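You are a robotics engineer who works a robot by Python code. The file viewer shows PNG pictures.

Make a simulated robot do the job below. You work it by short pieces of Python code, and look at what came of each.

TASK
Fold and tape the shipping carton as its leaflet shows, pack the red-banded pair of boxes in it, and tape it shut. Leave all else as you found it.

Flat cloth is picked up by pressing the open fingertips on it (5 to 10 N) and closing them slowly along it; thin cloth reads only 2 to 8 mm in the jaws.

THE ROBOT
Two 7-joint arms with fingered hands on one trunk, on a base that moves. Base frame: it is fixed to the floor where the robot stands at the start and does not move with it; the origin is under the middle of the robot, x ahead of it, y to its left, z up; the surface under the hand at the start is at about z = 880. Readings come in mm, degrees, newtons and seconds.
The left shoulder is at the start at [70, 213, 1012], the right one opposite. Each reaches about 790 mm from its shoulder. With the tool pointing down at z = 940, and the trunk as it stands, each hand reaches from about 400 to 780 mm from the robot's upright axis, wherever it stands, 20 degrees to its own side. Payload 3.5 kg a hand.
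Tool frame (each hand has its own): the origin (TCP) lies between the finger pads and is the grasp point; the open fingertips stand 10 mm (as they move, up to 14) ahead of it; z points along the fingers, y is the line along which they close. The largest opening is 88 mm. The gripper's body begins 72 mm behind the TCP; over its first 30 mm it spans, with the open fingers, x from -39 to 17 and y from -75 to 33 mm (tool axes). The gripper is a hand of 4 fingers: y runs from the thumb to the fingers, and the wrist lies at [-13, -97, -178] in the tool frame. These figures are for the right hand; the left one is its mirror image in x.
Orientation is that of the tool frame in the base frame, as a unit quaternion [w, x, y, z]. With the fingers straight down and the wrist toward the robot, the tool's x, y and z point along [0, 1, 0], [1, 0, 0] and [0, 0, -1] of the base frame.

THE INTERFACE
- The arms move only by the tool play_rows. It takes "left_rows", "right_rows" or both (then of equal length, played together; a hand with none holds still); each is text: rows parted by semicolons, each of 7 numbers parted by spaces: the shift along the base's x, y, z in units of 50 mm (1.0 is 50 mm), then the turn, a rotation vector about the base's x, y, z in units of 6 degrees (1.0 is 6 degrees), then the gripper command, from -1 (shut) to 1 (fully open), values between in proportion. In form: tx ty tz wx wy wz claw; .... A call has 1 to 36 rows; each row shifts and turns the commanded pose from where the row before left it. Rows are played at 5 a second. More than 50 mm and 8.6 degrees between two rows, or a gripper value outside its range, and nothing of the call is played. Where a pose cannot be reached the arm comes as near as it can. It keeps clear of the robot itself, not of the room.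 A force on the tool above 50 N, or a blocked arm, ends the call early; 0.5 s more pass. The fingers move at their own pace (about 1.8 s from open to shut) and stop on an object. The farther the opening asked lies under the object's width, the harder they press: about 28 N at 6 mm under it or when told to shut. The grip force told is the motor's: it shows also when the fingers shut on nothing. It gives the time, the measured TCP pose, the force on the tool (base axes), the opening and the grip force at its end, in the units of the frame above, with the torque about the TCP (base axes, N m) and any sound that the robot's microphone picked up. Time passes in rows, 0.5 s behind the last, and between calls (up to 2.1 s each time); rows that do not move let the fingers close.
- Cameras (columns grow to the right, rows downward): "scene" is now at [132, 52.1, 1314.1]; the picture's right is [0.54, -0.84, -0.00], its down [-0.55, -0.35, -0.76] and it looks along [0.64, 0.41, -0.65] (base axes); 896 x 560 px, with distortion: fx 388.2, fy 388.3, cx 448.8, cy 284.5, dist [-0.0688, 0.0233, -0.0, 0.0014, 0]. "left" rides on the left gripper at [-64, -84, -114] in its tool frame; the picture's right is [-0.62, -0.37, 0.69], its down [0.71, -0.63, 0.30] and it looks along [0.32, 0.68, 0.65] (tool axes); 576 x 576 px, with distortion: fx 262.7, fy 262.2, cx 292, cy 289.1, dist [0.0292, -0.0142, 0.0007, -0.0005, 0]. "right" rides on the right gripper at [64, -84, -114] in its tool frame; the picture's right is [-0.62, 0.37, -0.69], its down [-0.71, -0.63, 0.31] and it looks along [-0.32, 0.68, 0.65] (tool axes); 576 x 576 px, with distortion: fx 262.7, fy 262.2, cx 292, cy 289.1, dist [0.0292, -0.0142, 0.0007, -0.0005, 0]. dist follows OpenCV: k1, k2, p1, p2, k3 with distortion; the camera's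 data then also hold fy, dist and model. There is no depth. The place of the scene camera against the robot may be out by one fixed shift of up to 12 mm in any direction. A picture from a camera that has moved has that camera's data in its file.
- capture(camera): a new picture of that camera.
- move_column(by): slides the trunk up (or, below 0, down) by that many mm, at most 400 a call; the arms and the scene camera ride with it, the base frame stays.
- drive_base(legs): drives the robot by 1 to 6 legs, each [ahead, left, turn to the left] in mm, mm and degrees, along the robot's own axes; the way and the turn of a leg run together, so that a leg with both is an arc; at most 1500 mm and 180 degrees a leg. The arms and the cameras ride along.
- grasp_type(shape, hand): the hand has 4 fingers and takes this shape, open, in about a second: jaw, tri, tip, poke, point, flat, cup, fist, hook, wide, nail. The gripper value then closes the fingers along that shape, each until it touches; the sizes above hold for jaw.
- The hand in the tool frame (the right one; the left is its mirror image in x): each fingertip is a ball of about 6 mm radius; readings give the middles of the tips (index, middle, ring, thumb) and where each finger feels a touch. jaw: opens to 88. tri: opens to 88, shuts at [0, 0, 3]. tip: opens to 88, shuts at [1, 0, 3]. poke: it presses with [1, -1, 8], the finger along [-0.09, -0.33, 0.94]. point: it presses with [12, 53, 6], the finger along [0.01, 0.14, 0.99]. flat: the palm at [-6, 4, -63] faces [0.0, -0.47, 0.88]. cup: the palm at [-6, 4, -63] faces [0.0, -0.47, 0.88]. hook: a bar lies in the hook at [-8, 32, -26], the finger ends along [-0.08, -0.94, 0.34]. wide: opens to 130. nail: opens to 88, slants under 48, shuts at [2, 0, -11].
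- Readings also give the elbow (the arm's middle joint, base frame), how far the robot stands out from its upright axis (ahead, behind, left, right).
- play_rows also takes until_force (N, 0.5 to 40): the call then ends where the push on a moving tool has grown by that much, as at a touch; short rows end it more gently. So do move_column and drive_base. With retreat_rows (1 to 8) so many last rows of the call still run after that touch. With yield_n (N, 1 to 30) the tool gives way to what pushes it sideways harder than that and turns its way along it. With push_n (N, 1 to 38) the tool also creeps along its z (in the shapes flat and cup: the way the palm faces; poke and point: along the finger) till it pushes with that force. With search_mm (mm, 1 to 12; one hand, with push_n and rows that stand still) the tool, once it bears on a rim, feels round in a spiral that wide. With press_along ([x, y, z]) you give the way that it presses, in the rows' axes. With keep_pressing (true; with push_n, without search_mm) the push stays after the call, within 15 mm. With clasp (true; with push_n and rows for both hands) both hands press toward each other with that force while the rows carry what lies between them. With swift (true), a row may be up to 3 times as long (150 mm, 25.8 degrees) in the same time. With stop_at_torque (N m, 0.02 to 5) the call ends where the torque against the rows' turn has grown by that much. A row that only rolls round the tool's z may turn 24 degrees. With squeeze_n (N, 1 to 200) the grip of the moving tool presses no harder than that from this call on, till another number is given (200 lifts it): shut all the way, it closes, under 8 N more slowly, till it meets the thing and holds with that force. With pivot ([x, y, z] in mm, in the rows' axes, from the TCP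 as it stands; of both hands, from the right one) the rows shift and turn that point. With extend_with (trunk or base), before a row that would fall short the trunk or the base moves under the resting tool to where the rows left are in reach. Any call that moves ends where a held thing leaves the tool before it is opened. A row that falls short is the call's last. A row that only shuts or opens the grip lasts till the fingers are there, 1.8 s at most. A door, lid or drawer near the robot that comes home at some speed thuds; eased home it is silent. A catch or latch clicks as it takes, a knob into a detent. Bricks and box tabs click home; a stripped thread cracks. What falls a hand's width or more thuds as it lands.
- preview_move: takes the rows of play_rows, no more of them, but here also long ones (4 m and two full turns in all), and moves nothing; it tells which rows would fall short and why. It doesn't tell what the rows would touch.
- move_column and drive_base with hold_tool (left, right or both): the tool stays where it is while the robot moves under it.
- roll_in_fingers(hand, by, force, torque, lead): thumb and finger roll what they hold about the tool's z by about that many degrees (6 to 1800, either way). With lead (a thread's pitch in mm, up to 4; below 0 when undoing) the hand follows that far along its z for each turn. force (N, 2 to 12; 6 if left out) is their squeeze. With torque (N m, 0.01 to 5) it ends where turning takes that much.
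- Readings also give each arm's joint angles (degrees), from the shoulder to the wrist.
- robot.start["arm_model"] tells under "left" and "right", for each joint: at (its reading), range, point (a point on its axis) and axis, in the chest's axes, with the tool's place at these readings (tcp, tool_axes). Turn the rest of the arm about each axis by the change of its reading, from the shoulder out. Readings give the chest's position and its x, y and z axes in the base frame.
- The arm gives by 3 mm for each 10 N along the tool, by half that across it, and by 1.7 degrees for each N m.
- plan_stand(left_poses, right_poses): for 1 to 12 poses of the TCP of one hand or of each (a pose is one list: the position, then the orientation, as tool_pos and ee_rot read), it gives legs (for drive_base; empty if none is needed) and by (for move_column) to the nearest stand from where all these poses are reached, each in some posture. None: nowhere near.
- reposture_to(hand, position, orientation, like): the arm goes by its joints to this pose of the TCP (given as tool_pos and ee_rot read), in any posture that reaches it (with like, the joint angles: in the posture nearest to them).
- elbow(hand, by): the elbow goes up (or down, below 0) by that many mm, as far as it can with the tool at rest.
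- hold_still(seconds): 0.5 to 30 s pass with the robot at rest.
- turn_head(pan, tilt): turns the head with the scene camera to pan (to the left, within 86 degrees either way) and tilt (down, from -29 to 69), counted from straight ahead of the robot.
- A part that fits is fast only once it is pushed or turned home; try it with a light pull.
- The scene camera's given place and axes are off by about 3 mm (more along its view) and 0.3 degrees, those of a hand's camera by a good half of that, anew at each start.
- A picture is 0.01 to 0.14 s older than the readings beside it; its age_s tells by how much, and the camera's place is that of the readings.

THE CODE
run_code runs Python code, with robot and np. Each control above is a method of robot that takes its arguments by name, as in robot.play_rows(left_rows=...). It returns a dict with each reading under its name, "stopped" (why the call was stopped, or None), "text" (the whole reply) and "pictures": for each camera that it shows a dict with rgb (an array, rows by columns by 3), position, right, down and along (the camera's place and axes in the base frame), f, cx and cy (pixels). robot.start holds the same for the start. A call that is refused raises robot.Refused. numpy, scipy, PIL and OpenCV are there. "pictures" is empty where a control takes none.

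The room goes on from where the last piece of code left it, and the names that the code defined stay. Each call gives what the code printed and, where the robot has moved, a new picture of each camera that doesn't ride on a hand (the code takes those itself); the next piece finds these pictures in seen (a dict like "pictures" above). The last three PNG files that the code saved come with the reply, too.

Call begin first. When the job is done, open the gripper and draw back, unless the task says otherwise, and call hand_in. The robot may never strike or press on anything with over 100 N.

Request:
begin()

```text
The code runs in /workdir/runs/start0.
time_s: 0.0
left_tool_pos: [330.0, 454.9, 1046.1]
left_ee_rot: [0.0, 0.707, 0.707, -0.001]
left_contact_force: [-0.3, 0.8, -0.2]
left_wrist_torque: [0.02, -0.01, -0.01]
left_width: 87.8
left_grasp_force: 0.0
left_shape: jaw
left_fingertips: [[-4.7, 49.0, 2.4], [8.2, 49.2, 3.5], [23.3, 50.0, -0.1], [-0.1, -50.9, 0.5]]
left_joint angles: [169.8, -1.2, -78.0, 110.1, -63.3, -36.1, -23.1]
left_elbow: [130.2, 234.9, 1301.9]
right_tool_pos: [561.5, 4.2, 1071.9]
right_ee_rot: [-0.001, 0.707, 0.707, -0.001]
right_contact_force: [-0.8, -0.2, 0.2]
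right_wrist_torque: [0.01, 0.0, 0.02]
right_width: 87.9
right_grasp_force: 0.1
right_shape: jaw
right_fingertips: [[4.8, 48.7, 2.7], [-9.6, 49.9, 3.2], [-23.8, 49.9, -0.2], [-0.3, -50.8, 0.1]]
right_joint angles: [153.2, -8.8, 40.4, 69.9, 44.9, -41.2, -5.8]
right_elbow: [221.4, -150.1, 1257.9]
trunk travel left (down, up): [-575.0, 265.0]
robot x, y, heading: [-4.2, -1.7, -0.0]
stands out: [626.0, 265.0, 514.0, 272.0]
chest position: [2.7, 2.3, 1012.6]
chest axes: [[1.0, 0.0, -0.0023], [0.0, 1.0, -0.0014], [0.0023, 0.0014, 1.0]]
head pan, tilt: [32.5, 40.7]
at 0 s; pictures: scene
```

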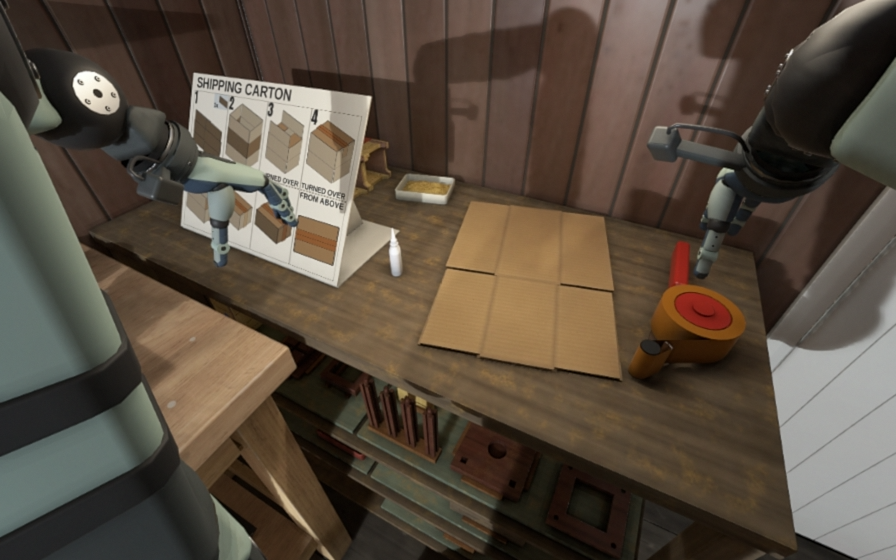

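```python
from PIL import Image
import cv2, json
print(robot.start.keys())
print(robot.start['text'] if 'text' in robot.start else '')
print(json.dumps(robot.start['arm_model'],default=lambda o:o.tolist()))
def save(p,name,scale=1,crop=None):
    im=Image.fromarray(p['rgb'] if isinstance(p,dict) else p)
    if crop: im=im.crop(crop)
    if scale!=1: im=im.resize((int(im.width*scale),int(im.height*scale)),Image.LANCZOS)
    im.save(name)
p=robot.start['pictures']['scene']
print({k:v for k,v in p.items() if k!='rgb'})
save(p,'a.png',4,(160,60,400,300))
r=robot.capture(camera='left'); save(r['pictures']['left'],'l.png',1.5); print(r['text'])
r=robot.capture(camera='right'); save(r['pictures']['right'],'r.png',1.5)
```

```text
dict_keys(['stopped', 'text', 'time_s', 'left_tool_pos', 'left_ee_rot', 'left_contact_force', 'left_wrist_torque', 'left_width', 'left_grasp_force', 'left_shape', 'left_fingertips', 'left_joint angles', 'left_elbow', 'right_tool_pos', 'right_ee_rot', 'right_contact_force', 'right_wrist_torque', 'right_width', 'right_grasp_force', 'right_shape', 'right_fingertips', 'right_joint angles', 'right_elbow', 'trunk travel left (down, up)', 'robot x, y, heading', 'stands out', 'chest position', 'chest axes', 'head pan, tilt', 'pictures', 'arm_model'])
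time_s: 0.0
left_tool_pos: [330.0, 454.9, 1046.1]
left_ee_rot: [0.0, 0.707, 0.707, -0.001]
left_contact_force: [-0.3, 0.8, -0.2]
left_wrist_torque: [0.02, -0.01, -0.01]
left_width: 87.8
left_grasp_force: 0.0
left_shape: jaw
left_fingertips: [[-4.7, 49.0, 2.4], [8.2, 49.2, 3.5], [23.3, 50.0, -0.1], [-0.1, -50.9, 0.5]]
left_joint angles: [169.8, -1.2, -78.0, 110.1, -63.3, -36.1, -23.1]
left_elbow: [130.2, 234.9, 1301.9]
right_tool_pos: [561.5, 4.2, 1071.9]
right_ee_rot: [-0.001, 0.707, 0.707, -0.001]
right_contact_force: [-0.8, -0.2, 0.2]
right_wrist_torque: [0.01, 0.0, 0.02]
right_width: 87.9
right_grasp_force: 0.1
right_shape: jaw
right_fingertips: [[4.8, 48.7, 2.7], [-9.6, 49.9, 3.2], [-23.8, 49.9, -0.2], [-0.3, -50.8, 0.1]]
right_joint angles: [153.2, -8.8, 40.4, 69.9, 44.9, -41.2, -5.8]
right_elbow: [221.4, -150.1, 1257.9]
trunk travel left (down, up): [-575.0, 265.0]
robot x, y, heading: [-4.2, -1.7, -0.0]
stands out: [626.0, 265.0, 514.0, 272.0]
chest position: [2.7, 2.3, 1012.6]
chest axes: [[1.0, 0.0, -0.0023], [0.0, 1.0, -0.0014], [0.0023, 0.0014, 1.0]]
head pan, tilt: [32.5, 40.7]
{"left": {"at": [169.77, -1.23, -78.04, 110.11, -63.3, -36.09, -23.06], "range": [[-66.0, 170.0], [-23.0, 147.0], [-147.0, 147.0], [2.0, 144.0], [-84.0, 84.0], [-115.0, 115.0], [-172.0, 172.0]], "point": [[67.7, 144.0, 0.5], [67.7, 211.5, 0.6], [83.2, 209.5, 87.7], [125.4, 233.1, 290.6], [162.1, 447.4, 239.2], [228.7, 464.2, 216.4], [261.9, 464.2, 172.6]], "axis": [[0.0, -1.0, -0.0014], [-0.9845, -0.0002, 0.1754], [-0.1753, 0.0228, -0.9842], [-0.9623, 0.207, 0.1762], [0.2361, 0.3149, 0.9193], [0.3119, -0.9205, 0.2352], [-0.6046, -0.0013, 0.7965]], "slides": [false, false, false, false, false, false, false], "tcp": [326.2, 451.9, 38.9], "tool_axes": [[0.0, 1.0, 0.0017], [1.0, 0.0, 0.0035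], [0.0035, 0.0017, -1.0]]}, "right": {"at": [153.15, -8.83, 40.45, 69.86, 44.86, -41.18, -5.81], "range": [[-66.0, 170.0], [-23.0, 147.0], [-147.0, 147.0], [2.0, 144.0], [-84.0, 84.0], [-115.0, 115.0], [-172.0, 172.0]], "point": [[67.7, -146.8, 0.1], [67.7, -214.3, 0.0], [107.0, -200.8, 78.2], [217.2, -150.8, 248.1], [388.9, -7.9, 254.2], [459.5, -12.7, 239.5], [492.8, -12.6, 195.7]], "axis": [[0.0, -1.0, -0.0014], [0.8932, 0.0006, -0.4496], [0.4443, 0.1523, 0.8828], [-0.632, 0.7517, 0.1883], [-0.1984, 0.0779, -0.977], [-0.0804, -0.9948, -0.063], [0.6046, 0.0016, -0.7965]], "slides": [false, false, false, false, false, false, false], "tcp": [557.0, 0.3, 62.0], "tool_axes": [[-0.0002, 1.0, 0.0018], [1.0, 0.0002, 0.0035], [0.0035, 0.0018, -1.0]]}}
{'position': array([ 132. ,   52.1, 1314.1]), 'right': array([ 5.375e-01, -8.433e-01, -1.000e-04]), 'down': array([-0.5512, -0.3512, -0.7569]), 'along': array([ 0.6382,  0.4069, -0.6536]), 'f': 388.2, 'cx': 448.8, 'cy': 284.5, 'fy': 388.3, 'dist': array([-0.0688,  0.0233, -0.    ,  0.0014,  0.    ]), 'model': 'radial', 'age_s': 0.1}
taken
at 0 s; pictures: a.png, l.png, r.png
```

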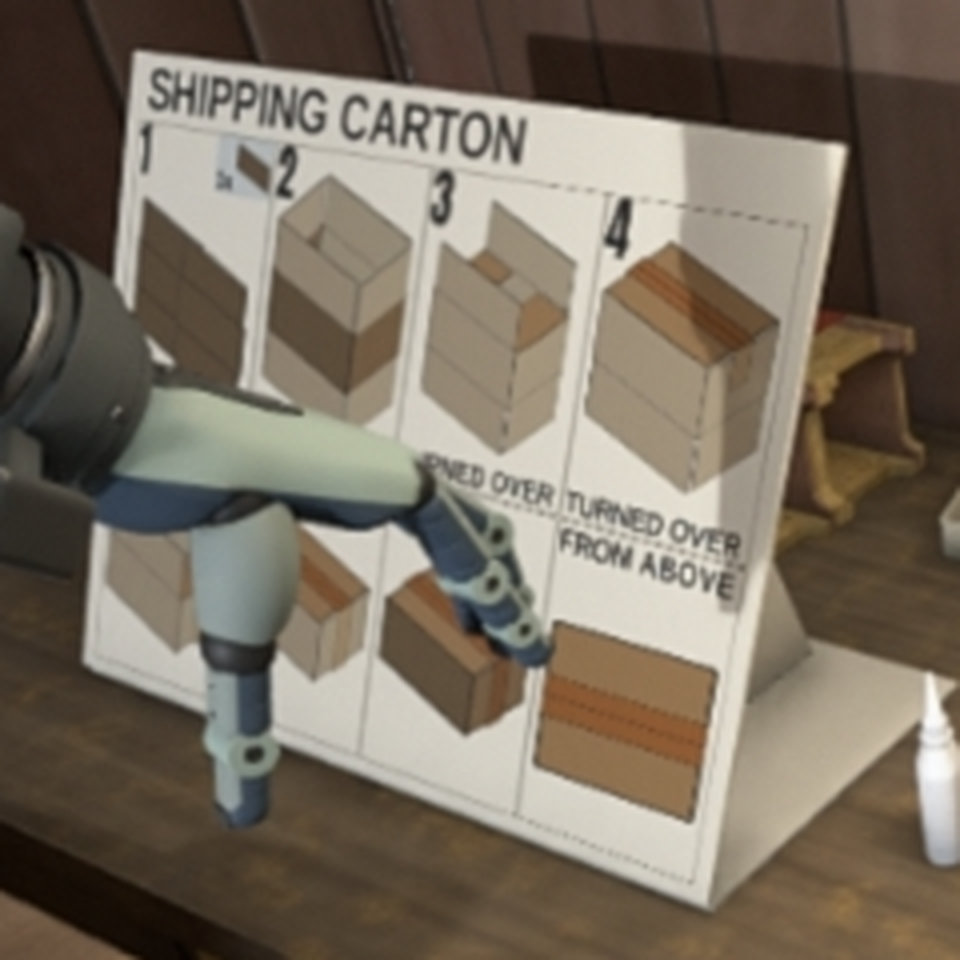

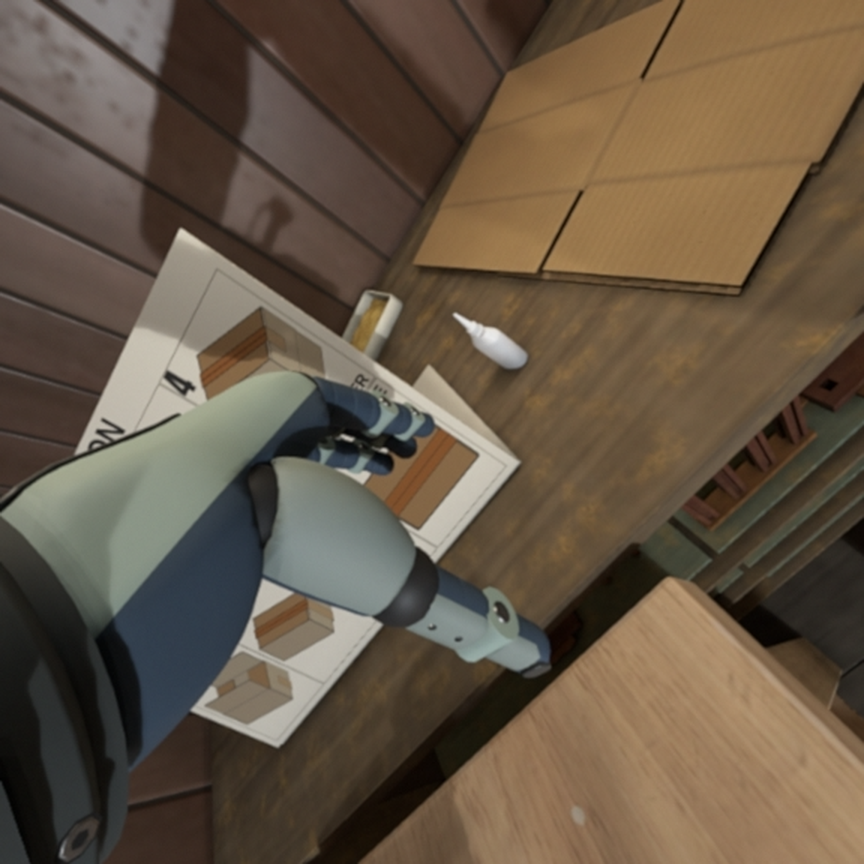

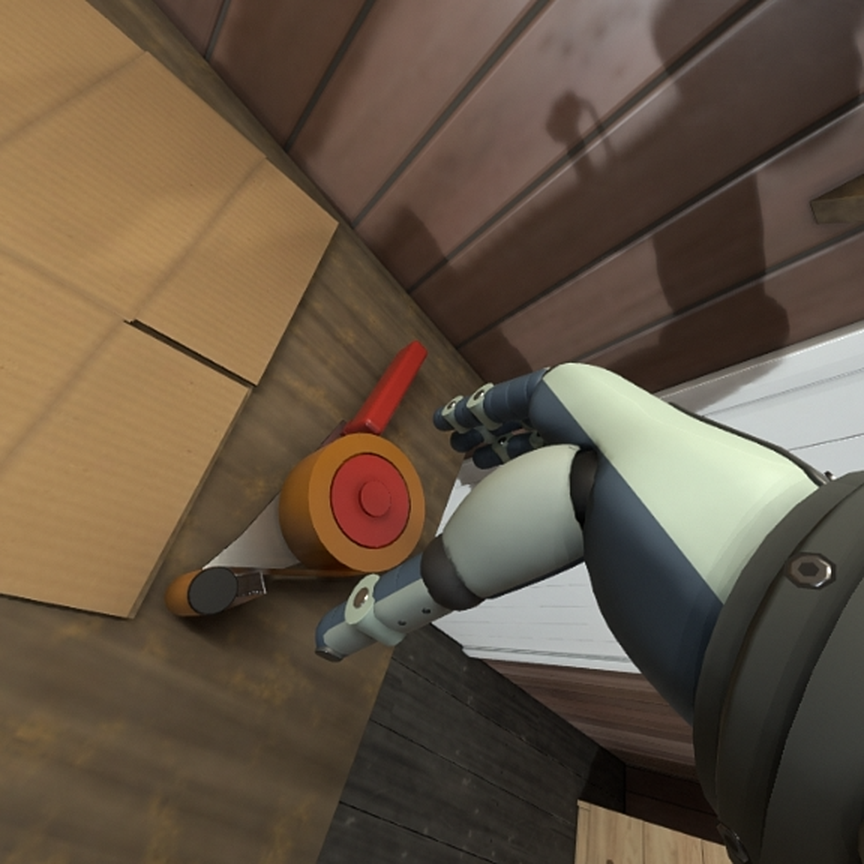

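```python
def head(pan,tilt):
    r=robot.turn_head(pan=pan,tilt=tilt)
    p=r['pictures'].get('scene') if r['pictures'] else None
    if p is None: p=robot.capture(camera='scene')['pictures']['scene']
    return p
P={}
P['left']=head(80,40); save(P['left'],'a.png',1.3)
P['right']=head(-50,35); save(P['right'],'b.png',1.3)
P['mid']=head(0,50); save(P['mid'],'c.png',1.3)
```

```text
at 6 s; pictures: scene, a.png, b.png, c.png
```

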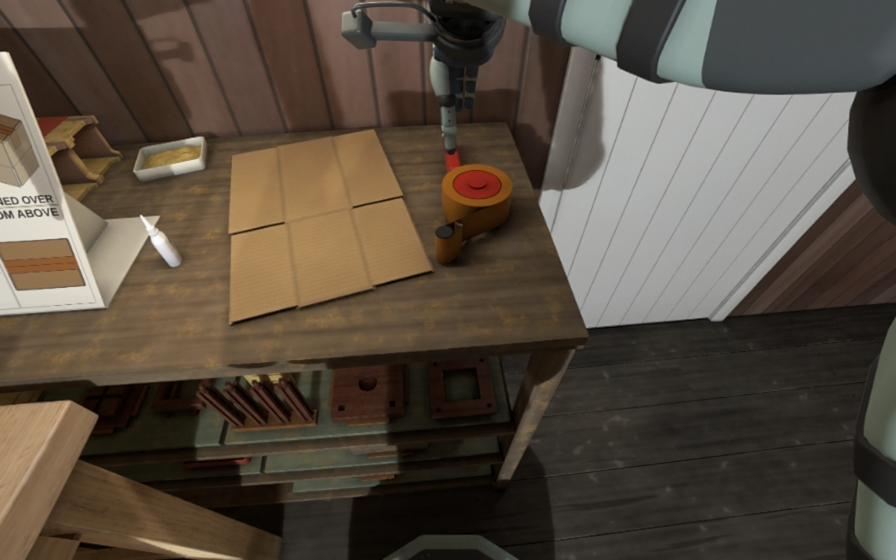

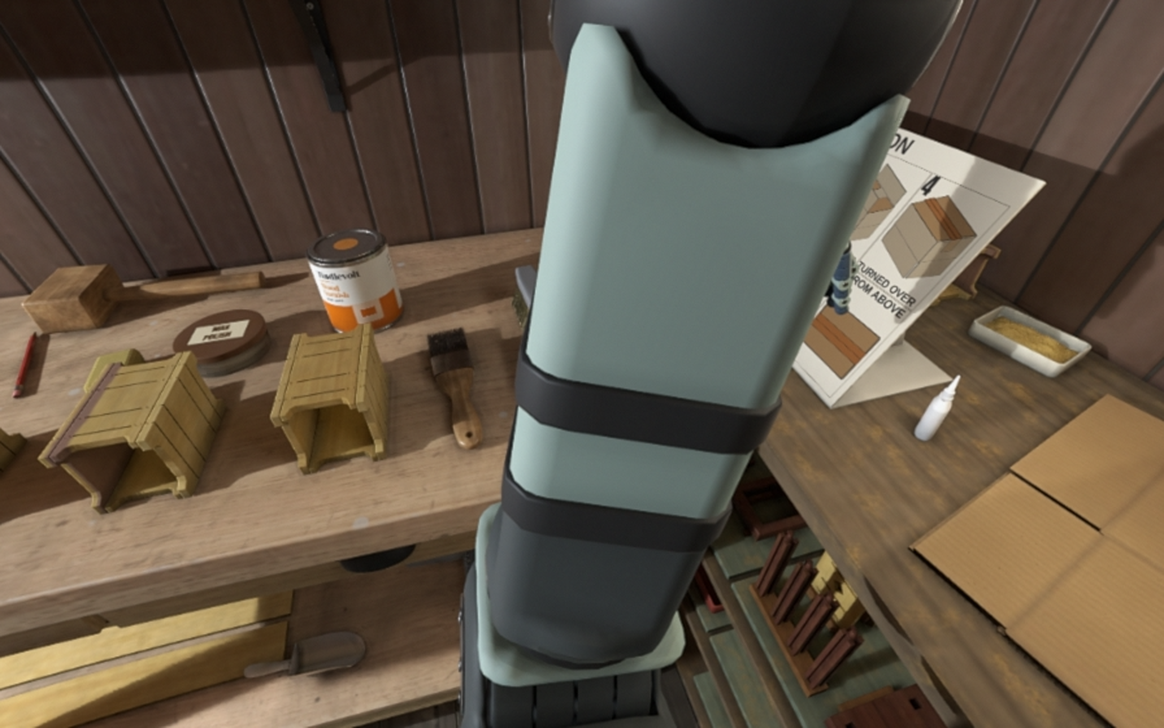

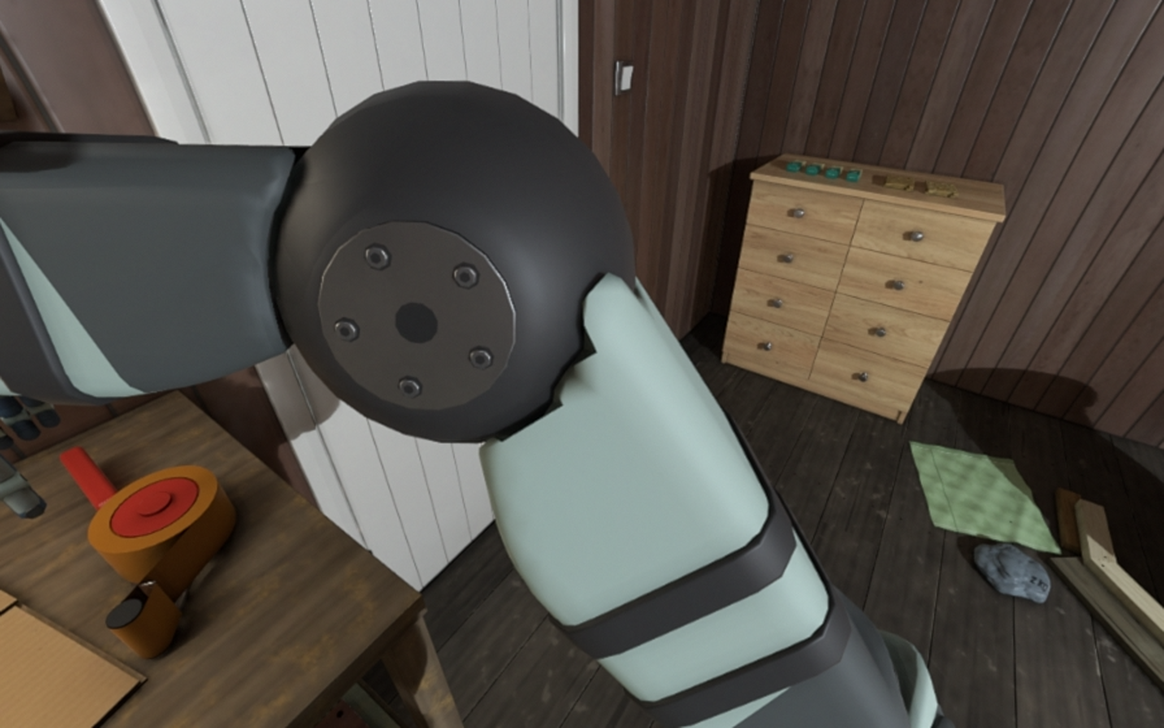

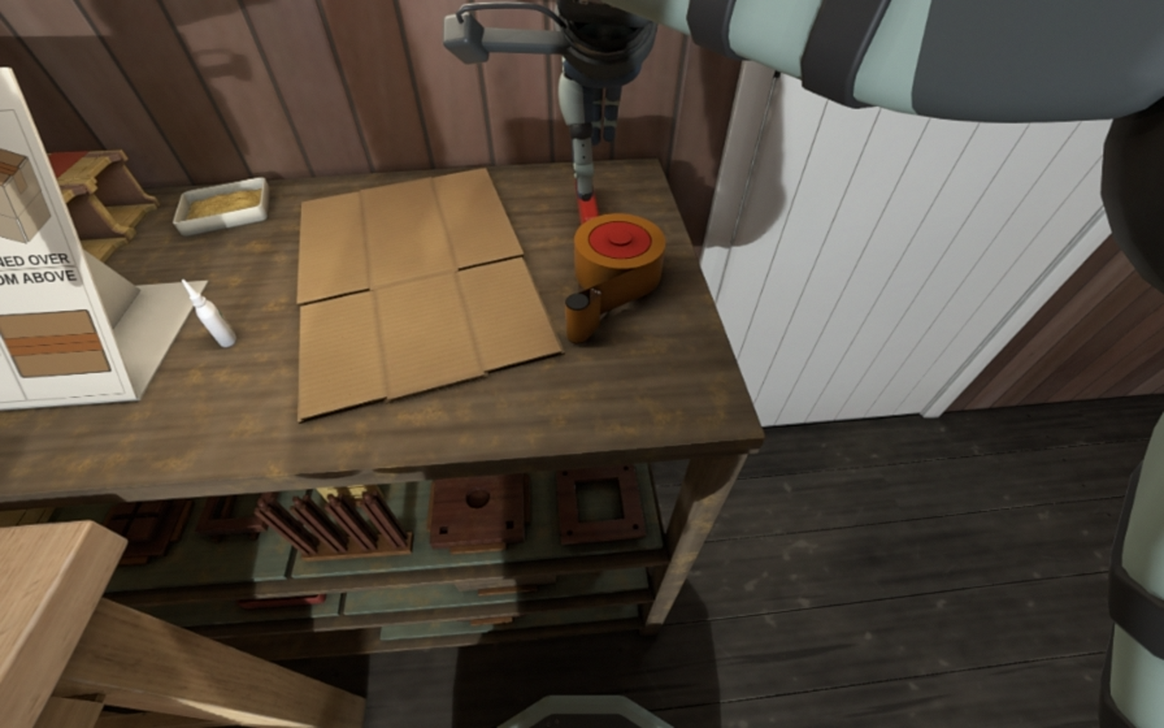

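```python
helpers = r'''
import numpy as np, cv2
from PIL import Image, ImageDraw
from scipy.spatial.transform import Rotation as Rot
np.set_printoptions(precision=1,suppress=True,linewidth=160)
def q2R(q): return Rot.from_quat([q[1],q[2],q[3],q[0]]).as_matrix()
def R2q(R):
    q=Rot.from_matrix(R).as_quat(); return [float(q[3]),float(q[0]),float(q[1]),float(q[2])]
def unit(v):
    v=np.array(v,float); return v/np.linalg.norm(v)
def Kof(p): return np.array([[p['f'],0,p['cx']],[0,p.get('fy',p['f']),p['cy']],[0,0,1]])
def Rcam(p): return np.array([p['right'],p['down'],p['along']]).T
def ray(p,uv):
    n=cv2.undistortPointsIter(np.array([[uv]],float),Kof(p),np.array(p['dist'],float),None,None,(3,50,1e-9))[0,0]
    return unit(Rcam(p)@np.array([n[0],n[1],1]))
def onz(p,uv,z):
    d=ray(p,uv); o=np.array(p['position']); return o+d*(z-o[2])/d[2]
def onplane(p,uv,p0,n):
    d=ray(p,uv); o=np.array(p['position']); n=np.array(n,float); return o+d*((np.array(p0)-o)@n)/(d@n)
def proj(p,X):
    X=np.atleast_2d(np.array(X,float)); Y=(X-np.array(p['position']))@Rcam(p)
    uv,_=cv2.projectPoints(Y,np.zeros(3),np.zeros(3),Kof(p),np.array(p['dist'],float)); uv=uv[:,0]
    return uv[0] if len(uv)==1 else uv
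def tri(obs):
    A=np.zeros((3,3));b=np.zeros(3)
    for p,uv in obs:
        d=ray(p,uv);M=np.eye(3)-np.outer(d,d);A+=M;b+=M@np.array(p['position'])
    X=np.linalg.solve(A,b)
    return X,[round(float(np.linalg.norm(np.cross(ray(p,uv),X-np.array(p['position'])))),1) for p,uv in obs]
def save(p,name,scale=1,crop=None,grid=0,pts=None):
    im=Image.fromarray(p['rgb'] if isinstance(p,dict) else p)
    x0=y0=0
    if crop: im=im.crop(crop); x0,y0=crop[:2]
    w,h=im.size
    if scale!=1: im=im.resize((int(im.width*scale),int(im.height*scale)),Image.LANCZOS)
    d=ImageDraw.Draw(im)
    if grid:
        for x in range((x0//grid+1)*grid,x0+w,grid):
            X=(x-x0+.5)*scale; d.line([X,0,X,8],fill=(0,255,255)); d.text((X+2,8),str(x),fill=(0,255,255))
            for y in range((y0//grid+1)*grid,y0+h,grid):
                Y=(y-y0+.5)*scale; d.line([X-2,Y,X+2,Y],fill=(0,255,255)); d.line([X,Y-2,X,Y+2],fill=(0,255,255))
        for y in range((y0//grid+1)*grid,y0+h,grid):
            Y=(y-y0+.5)*scale; d.text((2,Y-5),str(y),fill=(0,255,255))
    if pts is not None:
        for u,v in np.atleast_2d(proj(p,pts)):
            X=(u-x0+.5)*scale;Y=(v-y0+.5)*scale; d.ellipse([X-3,Y-3,X+3,Y+3],outline=(0,255,0))
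    im.save(name)
def ortho(p,z,xr,yr,s=2,name=None,grid=50):
    xs=np.arange(xr[1],xr[0],-1/s); ys=np.arange(yr[1],yr[0],-1/s)
    Y,X=np.meshgrid(ys,xs); W=np.stack([X,Y,np.full_like(X,z)],-1)
    im=sample(p,W)
    im=Image.fromarray(im); d=ImageDraw.Draw(im)
    if grid:
        for x in range(int(np.ceil(xr[0]/grid))*grid,int(xr[1]),grid):
            d.text((2,(xr[1]-x)*s-5),str(x),fill=(0,255,255))
            for y in range(int(np.ceil(yr[0]/grid))*grid,int(yr[1]),grid):
                U=(yr[1]-y)*s;V=(xr[1]-x)*s; d.line([U-3,V,U+3,V],fill=(0,255,255)); d.line([U,V-3,U,V+3],fill=(0,255,255))
        for y in range(int(np.ceil(yr[0]/grid))*grid,int(yr[1]),grid): d.text(((yr[1]-y)*s-8,2),str(y),fill=(0,255,255))
    if name: im.save(name)
    return im
def sample(p,W):
    C=(W-np.array(p['position']))@Rcam(p); z=np.maximum(C[...,2],1e-3)
    x=C[...,0]/z;y=C[...,1]/z;r2=x*x+y*y;k1,k2,p1,p2,k3=p['dist']
    f=1+k1*r2+k2*r2*r2+k3*r2**3
    u=(x*f+2*p1*x*y+p2*(r2+2*x*x))*p['f']+p['cx']; v=(y*f+p1*(r2+2*y*y)+2*p2*x*y)*p.get('fy',p['f'])+p['cy']
    bad=(C[...,2]<1)|(r2>3.2); u[bad]=-10
    return cv2.remap(p['rgb'],u.astype(np.float32),v.astype(np.float32),cv2.INTER_CUBIC)
def vview(p,target,fov=60,size=(900,900),name=None,up=(0,0,1)):
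    o=np.array(p['position']); a=unit(np.array(target)-o); r=unit(np.cross(a,up)); d=np.cross(a,r)
    f=size[0]/2/np.tan(np.radians(fov/2))
    U,V=np.meshgrid(np.arange(size[0])-size[0]/2,np.arange(size[1])-size[1]/2)
    W=o+(a*f+U[...,None]*r+V[...,None]*d)
    q=dict(rgb=sample(p,W),position=o,right=r,down=d,along=a,f=f,fy=f,cx=size[0]/2,cy=size[1]/2,dist=np.zeros(5))
    if name: Image.fromarray(q['rgb']).save(name)
    return q
'''
open('helpers.py','w').write(helpers); exec(helpers)
p=P['mid']
for n,uv in dict(fl=(231,323),fr=(433,272),bl=(231,155),br=(374,130),tabfr=(587,337),tabbr=(506,122),tabfl=(0,380),bench=(72,402),bench2=(97,418),leaf=(105,308),bottle=(174,262)).items():
    print(n,onz(p,uv,880))
ortho(p,880,(200,950),(-250,750),1.2,'a.png')
ortho(robot.start['pictures']['scene'],880,(200,950),(-250,1250),0.9,'b.png')
import time
```

```text
fl [422.9 290.4 880. ]
fr [513.3  23.6 880. ]
bl [833.3 443.9 880. ]
br [924.8 162.  880. ]
tabfr [ 402.1 -175.8  880. ]
tabbr [ 959.5 -126.4  880. ]
tabfl [337.3 550.6 880. ]
bench [310.  443.2 880. ]
bench2 [291.5 401.7 880. ]
leaf [446.7 482.9 880. ]
bottle [534.6 422.4 880. ]
at 6 s; pictures: a.png, b.png
```

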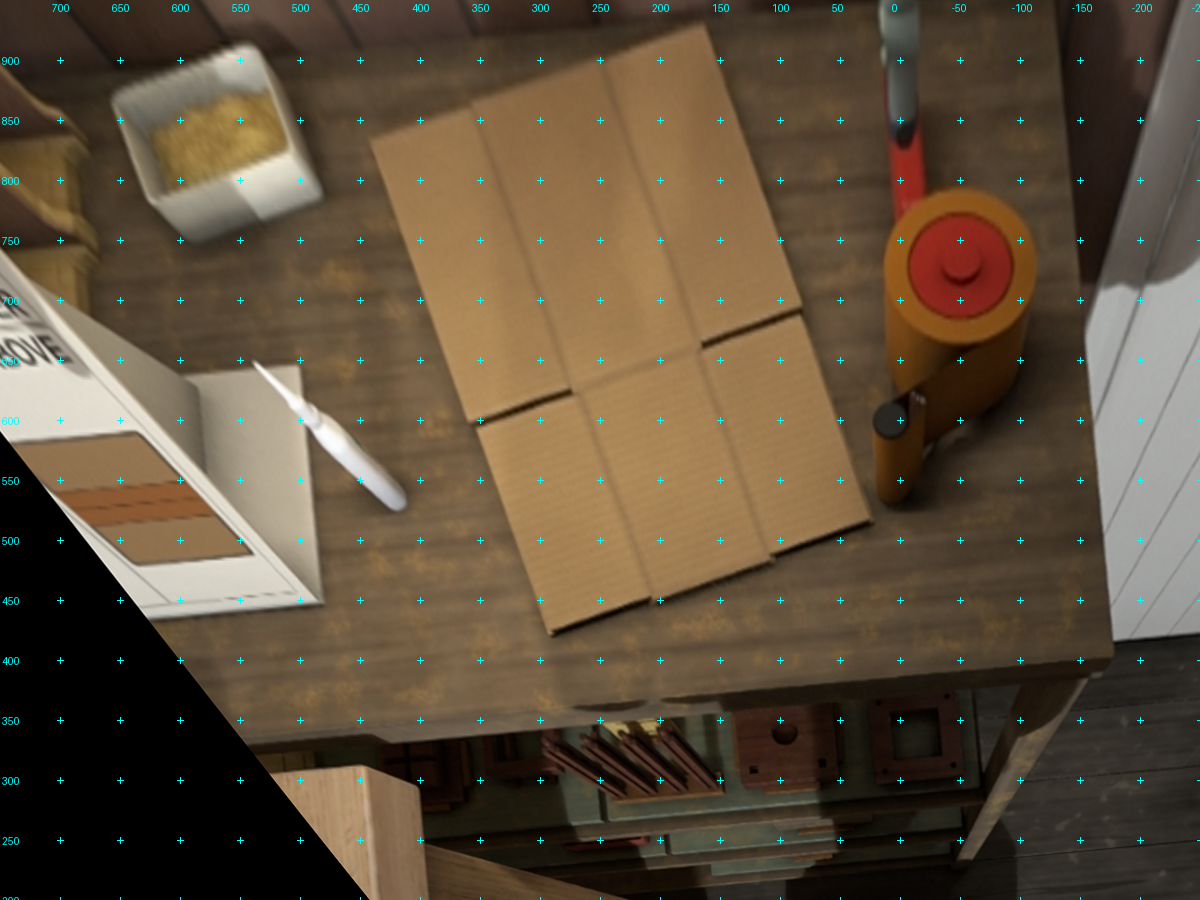

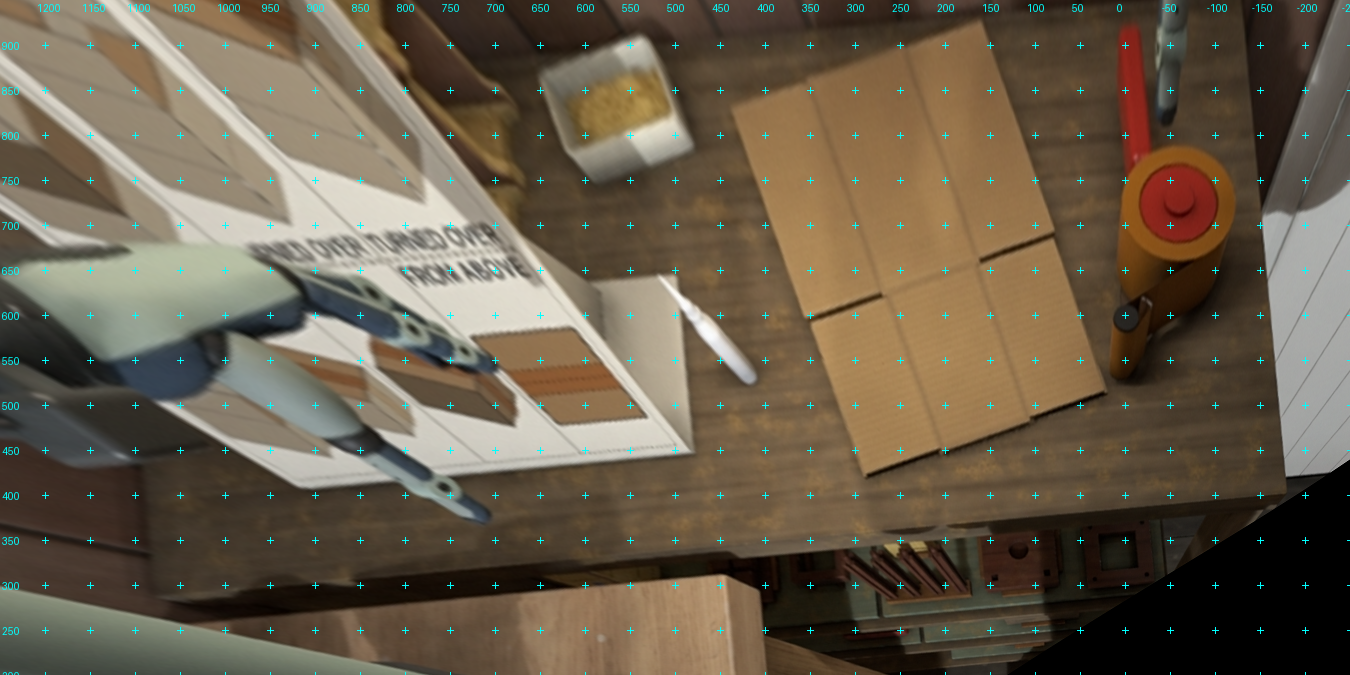

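```python
h2 = r'''
LAST={'r':robot.start} if 'LAST' not in globals() else LAST
GR={'left':1.0,'right':1.0} if 'GR' not in globals() else GR
def upd(r):
    if 'left_tool_pos' in r: LAST['r']=r
    return r
def pose(h):
    r=LAST['r']; return np.array(r[h+'_tool_pos'],float), q2R(r[h+'_ee_rot'])
def brief(r=None,hs=('left','right')):
    r=r or LAST['r']
    for h in hs:
        R=q2R(r[h+'_ee_rot'])
        print(f" {h[0].upper()} pos",np.array(r[h+'_tool_pos']),'y',np.round(R[:,1],2).tolist(),'z',np.round(R[:,2],2).tolist(),'F',r[h+'_contact_force'],'T',r[h+'_wrist_torque'],'w',r[h+'_width'],'g',r[h+'_grasp_force'],'J',np.round(r[h+'_joint angles']).astype(int).tolist())
    if r.get('stopped'): print('  STOPPED:',r['stopped'])
STD=('time_s','left_','right_','trunk travel','robot x','stands out','chest ','head pan')
def extra(r):
    for l in r['text'].split('\n'):
        if not l.startswith(STD) or 'touch' in l or 'mean' in l: print('   >',l)
def Ryz(y,z):
    z=unit(z); y=np.array(y,float); y=unit(y-z*(y@z)); return np.array([np.cross(y,z),y,z]).T
def Rz(a): return Rot.from_euler('z',a,degrees=True).as_matrix()
def Rax(ax,a): return Rot.from_rotvec(unit(ax)*np.radians(a)).as_matrix()
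RD=Ryz([1,0,0],[0,0,-1])
def w2g(w): return float(np.clip(w/44-1,-1,1))
def fmt(rows): return '; '.join(' '.join(f'{v:.4f}' for v in r) for r in rows)
def seg(p0,R0,p1,R1,n,g):
    dp=(np.array(p1)-p0)/n/50; rv=np.degrees(Rot.from_matrix(R1@R0.T).as_rotvec())/n/6
    return [list(dp)+list(rv)+[g] for i in range(n)]
def nsteps(p0,R0,p1,R1,v,w):
    a=np.degrees(np.linalg.norm(Rot.from_matrix(R1@R0.T).as_rotvec()))
    return max(1,int(np.ceil(np.linalg.norm(np.array(p1)-p0)/v)),int(np.ceil(a/w)))
def build(L=None,R=None,v=25,w=6,gl=None,gr=None):
    W={'left':L,'right':R}; W={h:x for h,x in W.items() if x is not None}
    G={'left':GR['left'] if gl is None else gl,'right':GR['right'] if gr is None else gr}
    cur={h:pose(h) for h in W}; rows={h:[] for h in W}
    N=max(len(x) for x in W.values())
    for i in range(N):
        t={}
        for h in W:
            wp=W[h][min(i,len(W[h])-1)]
            t[h]=(cur[h][0] if wp[0] is None else np.array(wp[0],float), cur[h][1] if wp[1] is None else wp[1])
            if len(wp)>2: G[h]=wp[2]
        n=max(nsteps(*cur[h],*t[h],v,w) for h in W)
        for h in W: rows[h]+=seg(*cur[h],*t[h],n,G[h]); cur[h]=t[h]
    return rows
def play(rows,quiet=False,**kw):
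    N=len(next(iter(rows.values())))
    for i in range(0,N,36):
        r=upd(robot.play_rows(**{h+'_rows':fmt(x[i:i+36]) for h,x in rows.items()},**kw))
        for h,x in rows.items(): GR[h]=x[min(N,i+36)-1][6]
        if not quiet or r['stopped']: extra(r)
        if r['stopped']: break
    if not quiet: brief(r,tuple(rows))
    return r
def go(L=None,R=None,v=25,w=6,gl=None,gr=None,hold=0,quiet=False,**kw):
    if isinstance(L,tuple): L=[L]
    if isinstance(R,tuple): R=[R]
    rows=build(L,R,v,w,gl,gr)
    for h in rows: rows[h]+=[[0]*6+[rows[h][-1][6]]]*hold
    return play(rows,quiet,**kw)
def mv(h,p=None,Rm=None,g=None,**kw):
    if h=='left': return go(L=(p,Rm),gl=g,**kw)
    return go(R=(p,Rm),gr=g,**kw)
def path(h,wps,g=None,**kw):
    if h=='left': return go(L=list(wps),gl=g,**kw)
    return go(R=list(wps),gr=g,**kw)
def rel(h,d,**kw): return mv(h,pose(h)[0]+np.array(d,float),None,**kw)
def grip(h,g,n=3,**kw): return play({h:[[0]*6+[g]]*n},**kw)
def prev(L=None,R=None,v=45,w=8):
    if isinstance(L,tuple): L=[L]
    if isinstance(R,tuple): R=[R]
    rows=build(L,R,v,w)
    if len(next(iter(rows.values())))>36: rows=build(L,R,1000,170)
    r=robot.preview_move(**{h+'_rows':fmt(x) for h,x in rows.items()}); print(r['text']); return r
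def cap(c): return robot.capture(camera=c)['pictures'][c]
def head(pan,tilt):
    r=upd(robot.turn_head(pan=pan,tilt=tilt))
    return cap('scene')
def still(t=0.5): return upd(robot.hold_still(seconds=t))
def shape(h,s):
    r=upd(robot.grasp_type(shape=s,hand=h)); GR[h]=1.0; return r
def repo(h,p,Rm,like=None):
    kw={} if like is None else {'like':[float(x) for x in like]}
    r=upd(robot.reposture_to(hand=h,position=[float(x) for x in p],orientation=R2q(Rm),**kw)); extra(r); brief(r,(h,)); return r
def col(by,**kw):
    r=upd(robot.move_column(by=by,**kw)); extra(r); print('chest',r['chest position'],r['trunk travel left (down, up)']); return r
def drive(legs,**kw):
    r=upd(robot.drive_base(legs=legs,**kw)); extra(r); print('base',r['robot x, y, heading'],r['stopped']); return r
def elbow(h,by):
    r=upd(robot.elbow(hand=h,by=by)); extra(r); print('elbow',r[h+'_elbow']); brief(r,(h,)); return r
def stand(L=None,R=None):
    kw={}
    if L: kw['left_poses']=[[float(x) for x in p]+R2q(Rm) for p,Rm in L]
    if R: kw['right_poses']=[[float(x) for x in p]+R2q(Rm) for p,Rm in R]
    r=robot.plan_stand(**kw); print(r['text']); return r
'''
open('h2.py','w').write(h2); exec(h2)
still()
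r=col(150)
brief()
p=head(50,40); save(p,'a.png',1.5)
```

```text
chest [2.1, 0.9, 1161.6] [-725.0, 115.0]
 L pos [ 332.4  454.8 1195.9] y [1.0, -0.0, -0.0] z [-0.0, -0.0, -1.0] F [0.6, 0.9, 0.0] T [0.0, -0.01, -0.01] w 87.8 g 0.1 J [170, -1, -78, 110, -63, -36, -23]
 R pos [ 562.6    2.5 1219.4] y [1.0, -0.0, -0.0] z [-0.0, -0.0, -1.0] F [0.3, 0.7, -0.7] T [0.01, -0.03, 0.01] w 87.9 g 0.0 J [153, -9, 40, 70, 45, -41, -6]
at 10 s; pictures: scene, a.png
```

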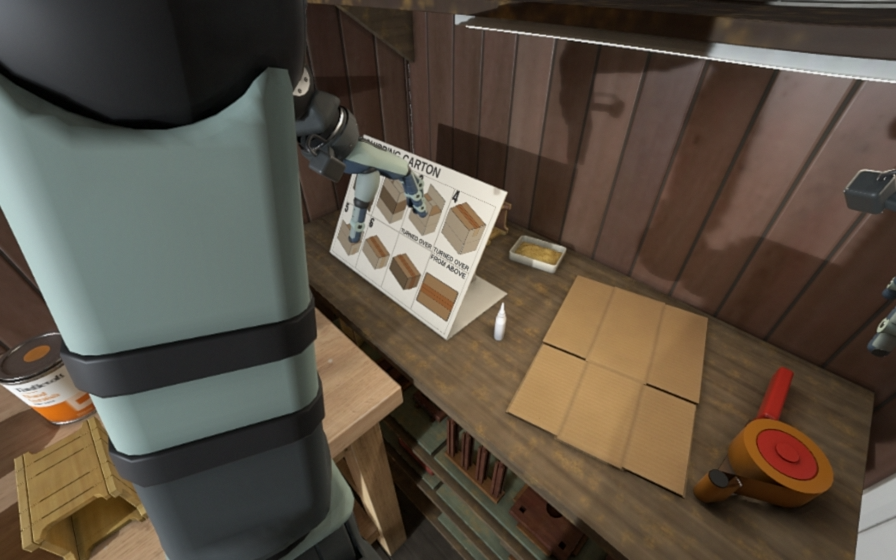

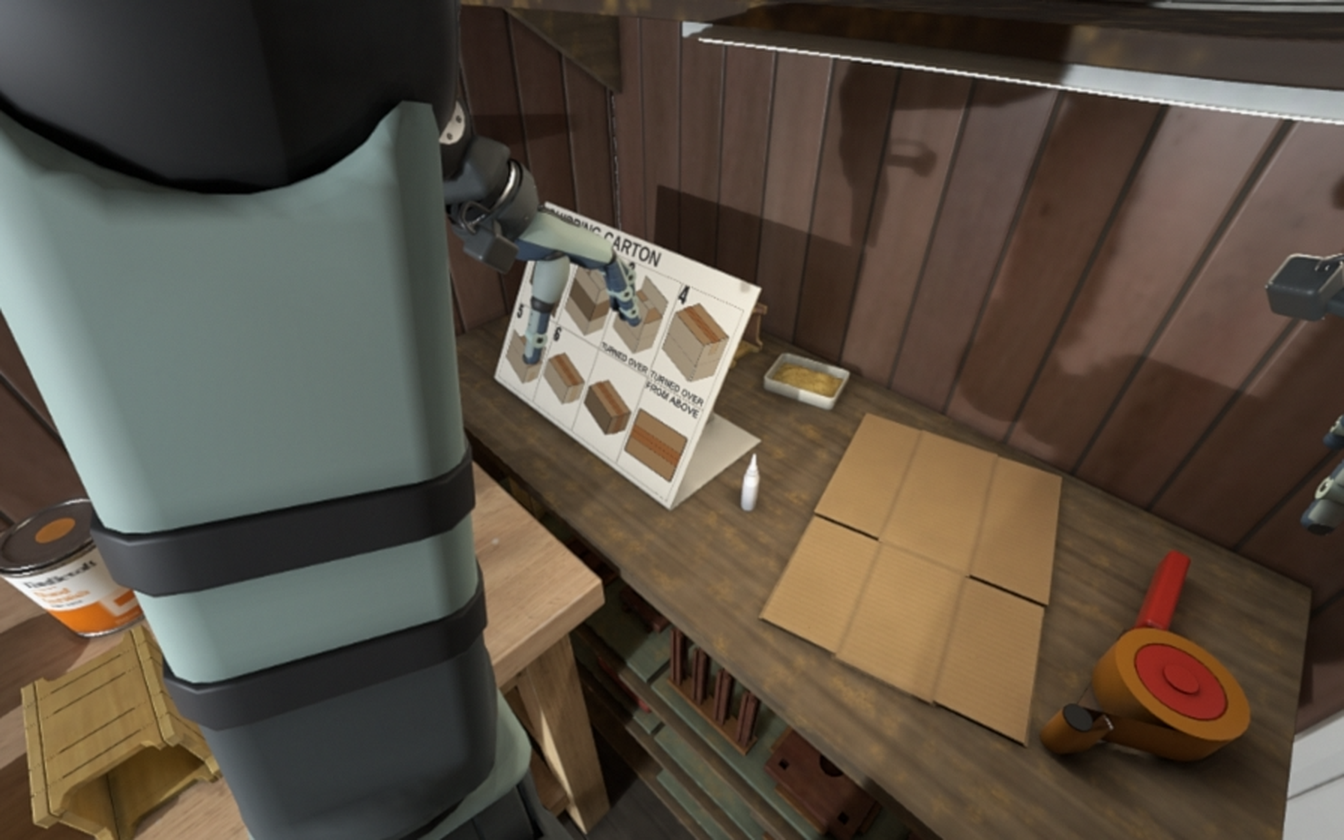

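```python
P['up1']=head(15,5); save(P['up1'],'a.png',1.3)
P['up2']=head(85,15); save(P['up2'],'b.png',1.3)
P['l1']=cap('left'); save(P['l1'],'c.png',1.5)
print(LAST['r']['left_elbow'],LAST['r']['right_elbow'],P['up1']['position'])
```

```text
[131.4, 236.7, 1452.0] [220.1, -146.7, 1413.3] [ 153.7   29.2 1527.5]
at 13 s; pictures: scene, a.png, b.png, c.png
```

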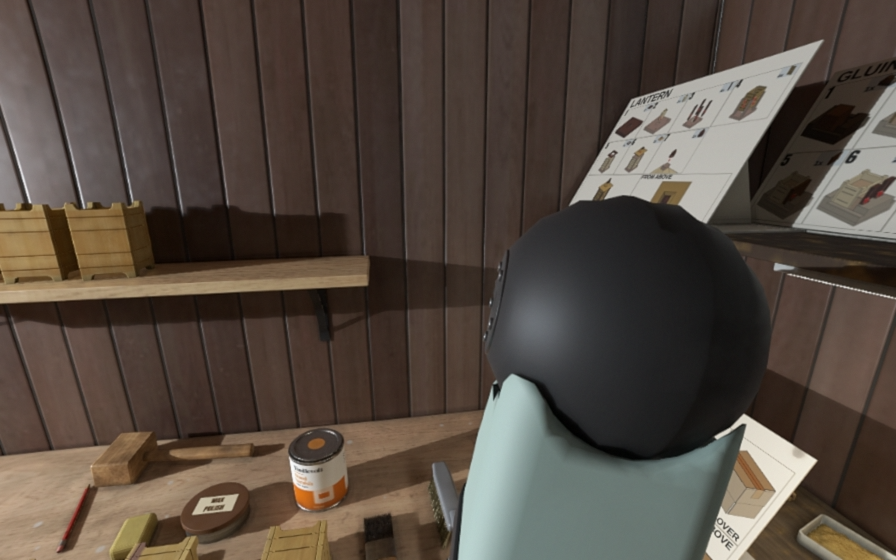

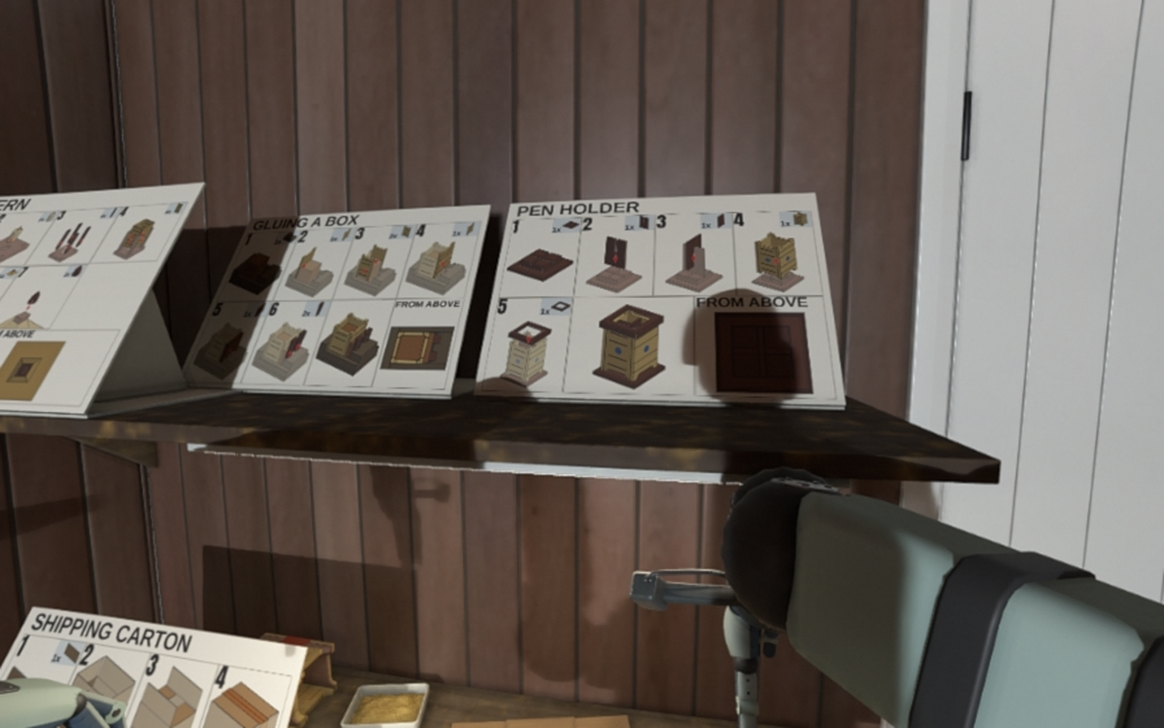

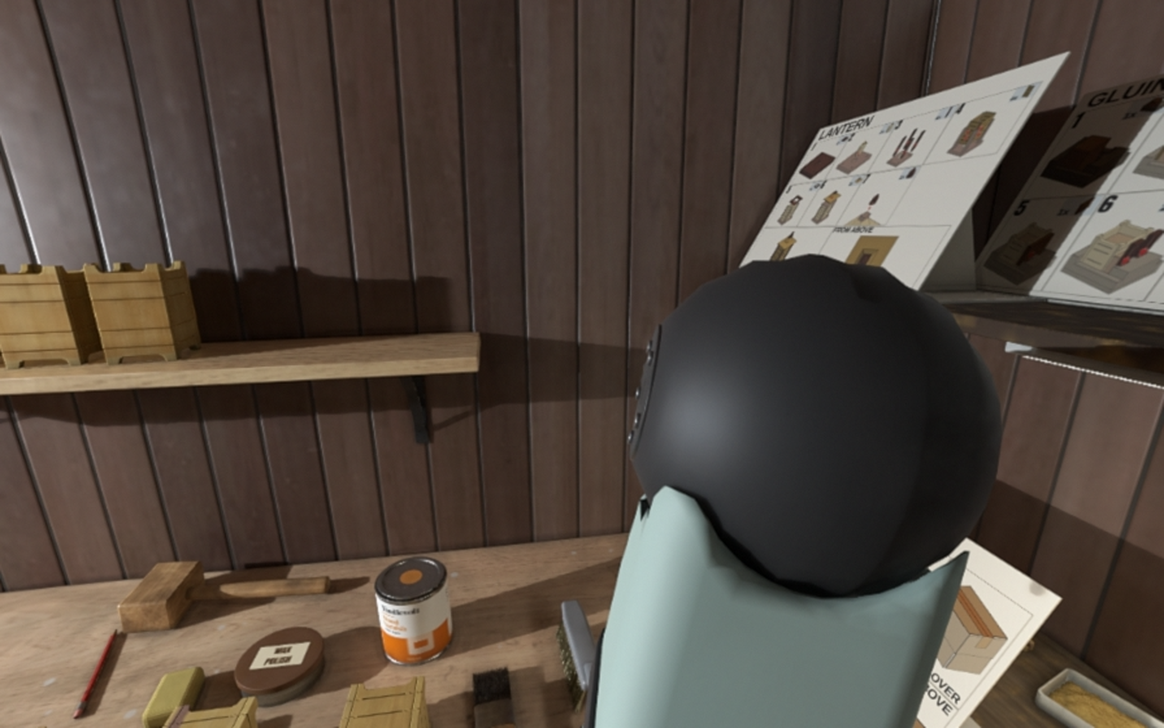

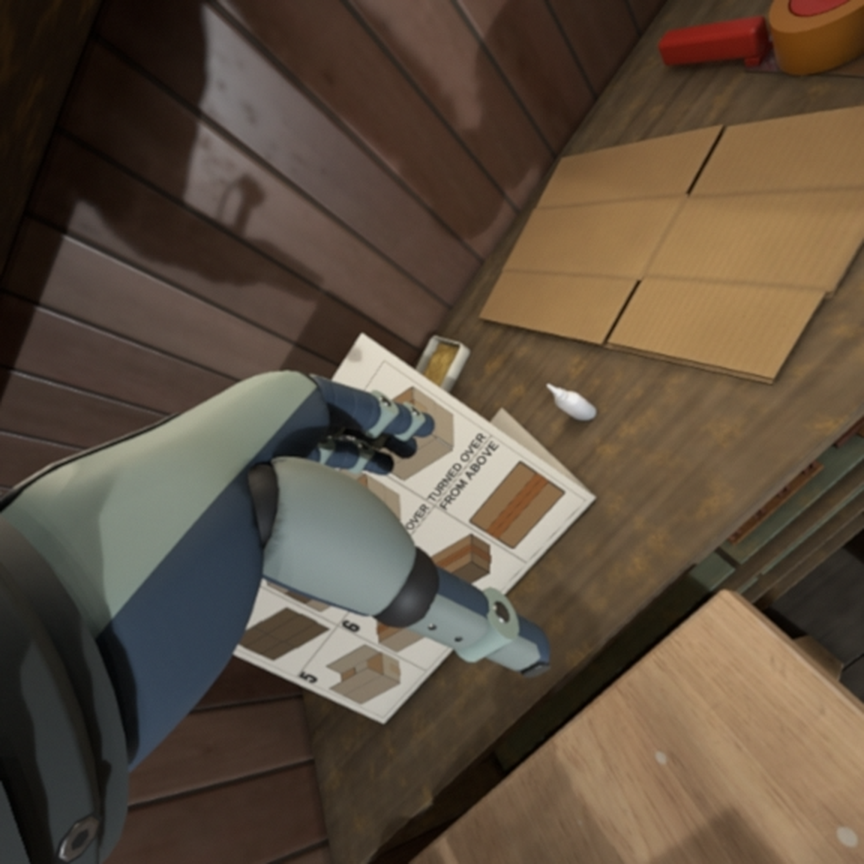

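```python
col(-150)
P['up3']=head(15,5); save(P['up3'],'a.png',1.5,grid=50)
save(P['up1'],'b.png',1.5,grid=50)
brief()
```

```text
chest [1.8, 1.9, 1012.7] [-575.0, 265.0]
 L pos [ 330.4  455.6 1047.1] y [1.0, -0.0, -0.0] z [-0.0, -0.0, -1.0] F [0.1, -0.2, 0.1] T [0.03, 0.0, -0.01] w 87.8 g 0.1 J [170, -1, -78, 110, -63, -36, -23]
 R pos [ 563.1    3.1 1071.4] y [1.0, 0.0, -0.0] z [-0.0, 0.0, -1.0] F [0.5, -0.5, 0.3] T [-0.01, 0.01, 0.01] w 87.9 g 0.2 J [153, -9, 40, 70, 45, -41, -6]
at 18 s; pictures: scene, a.png, b.png
```

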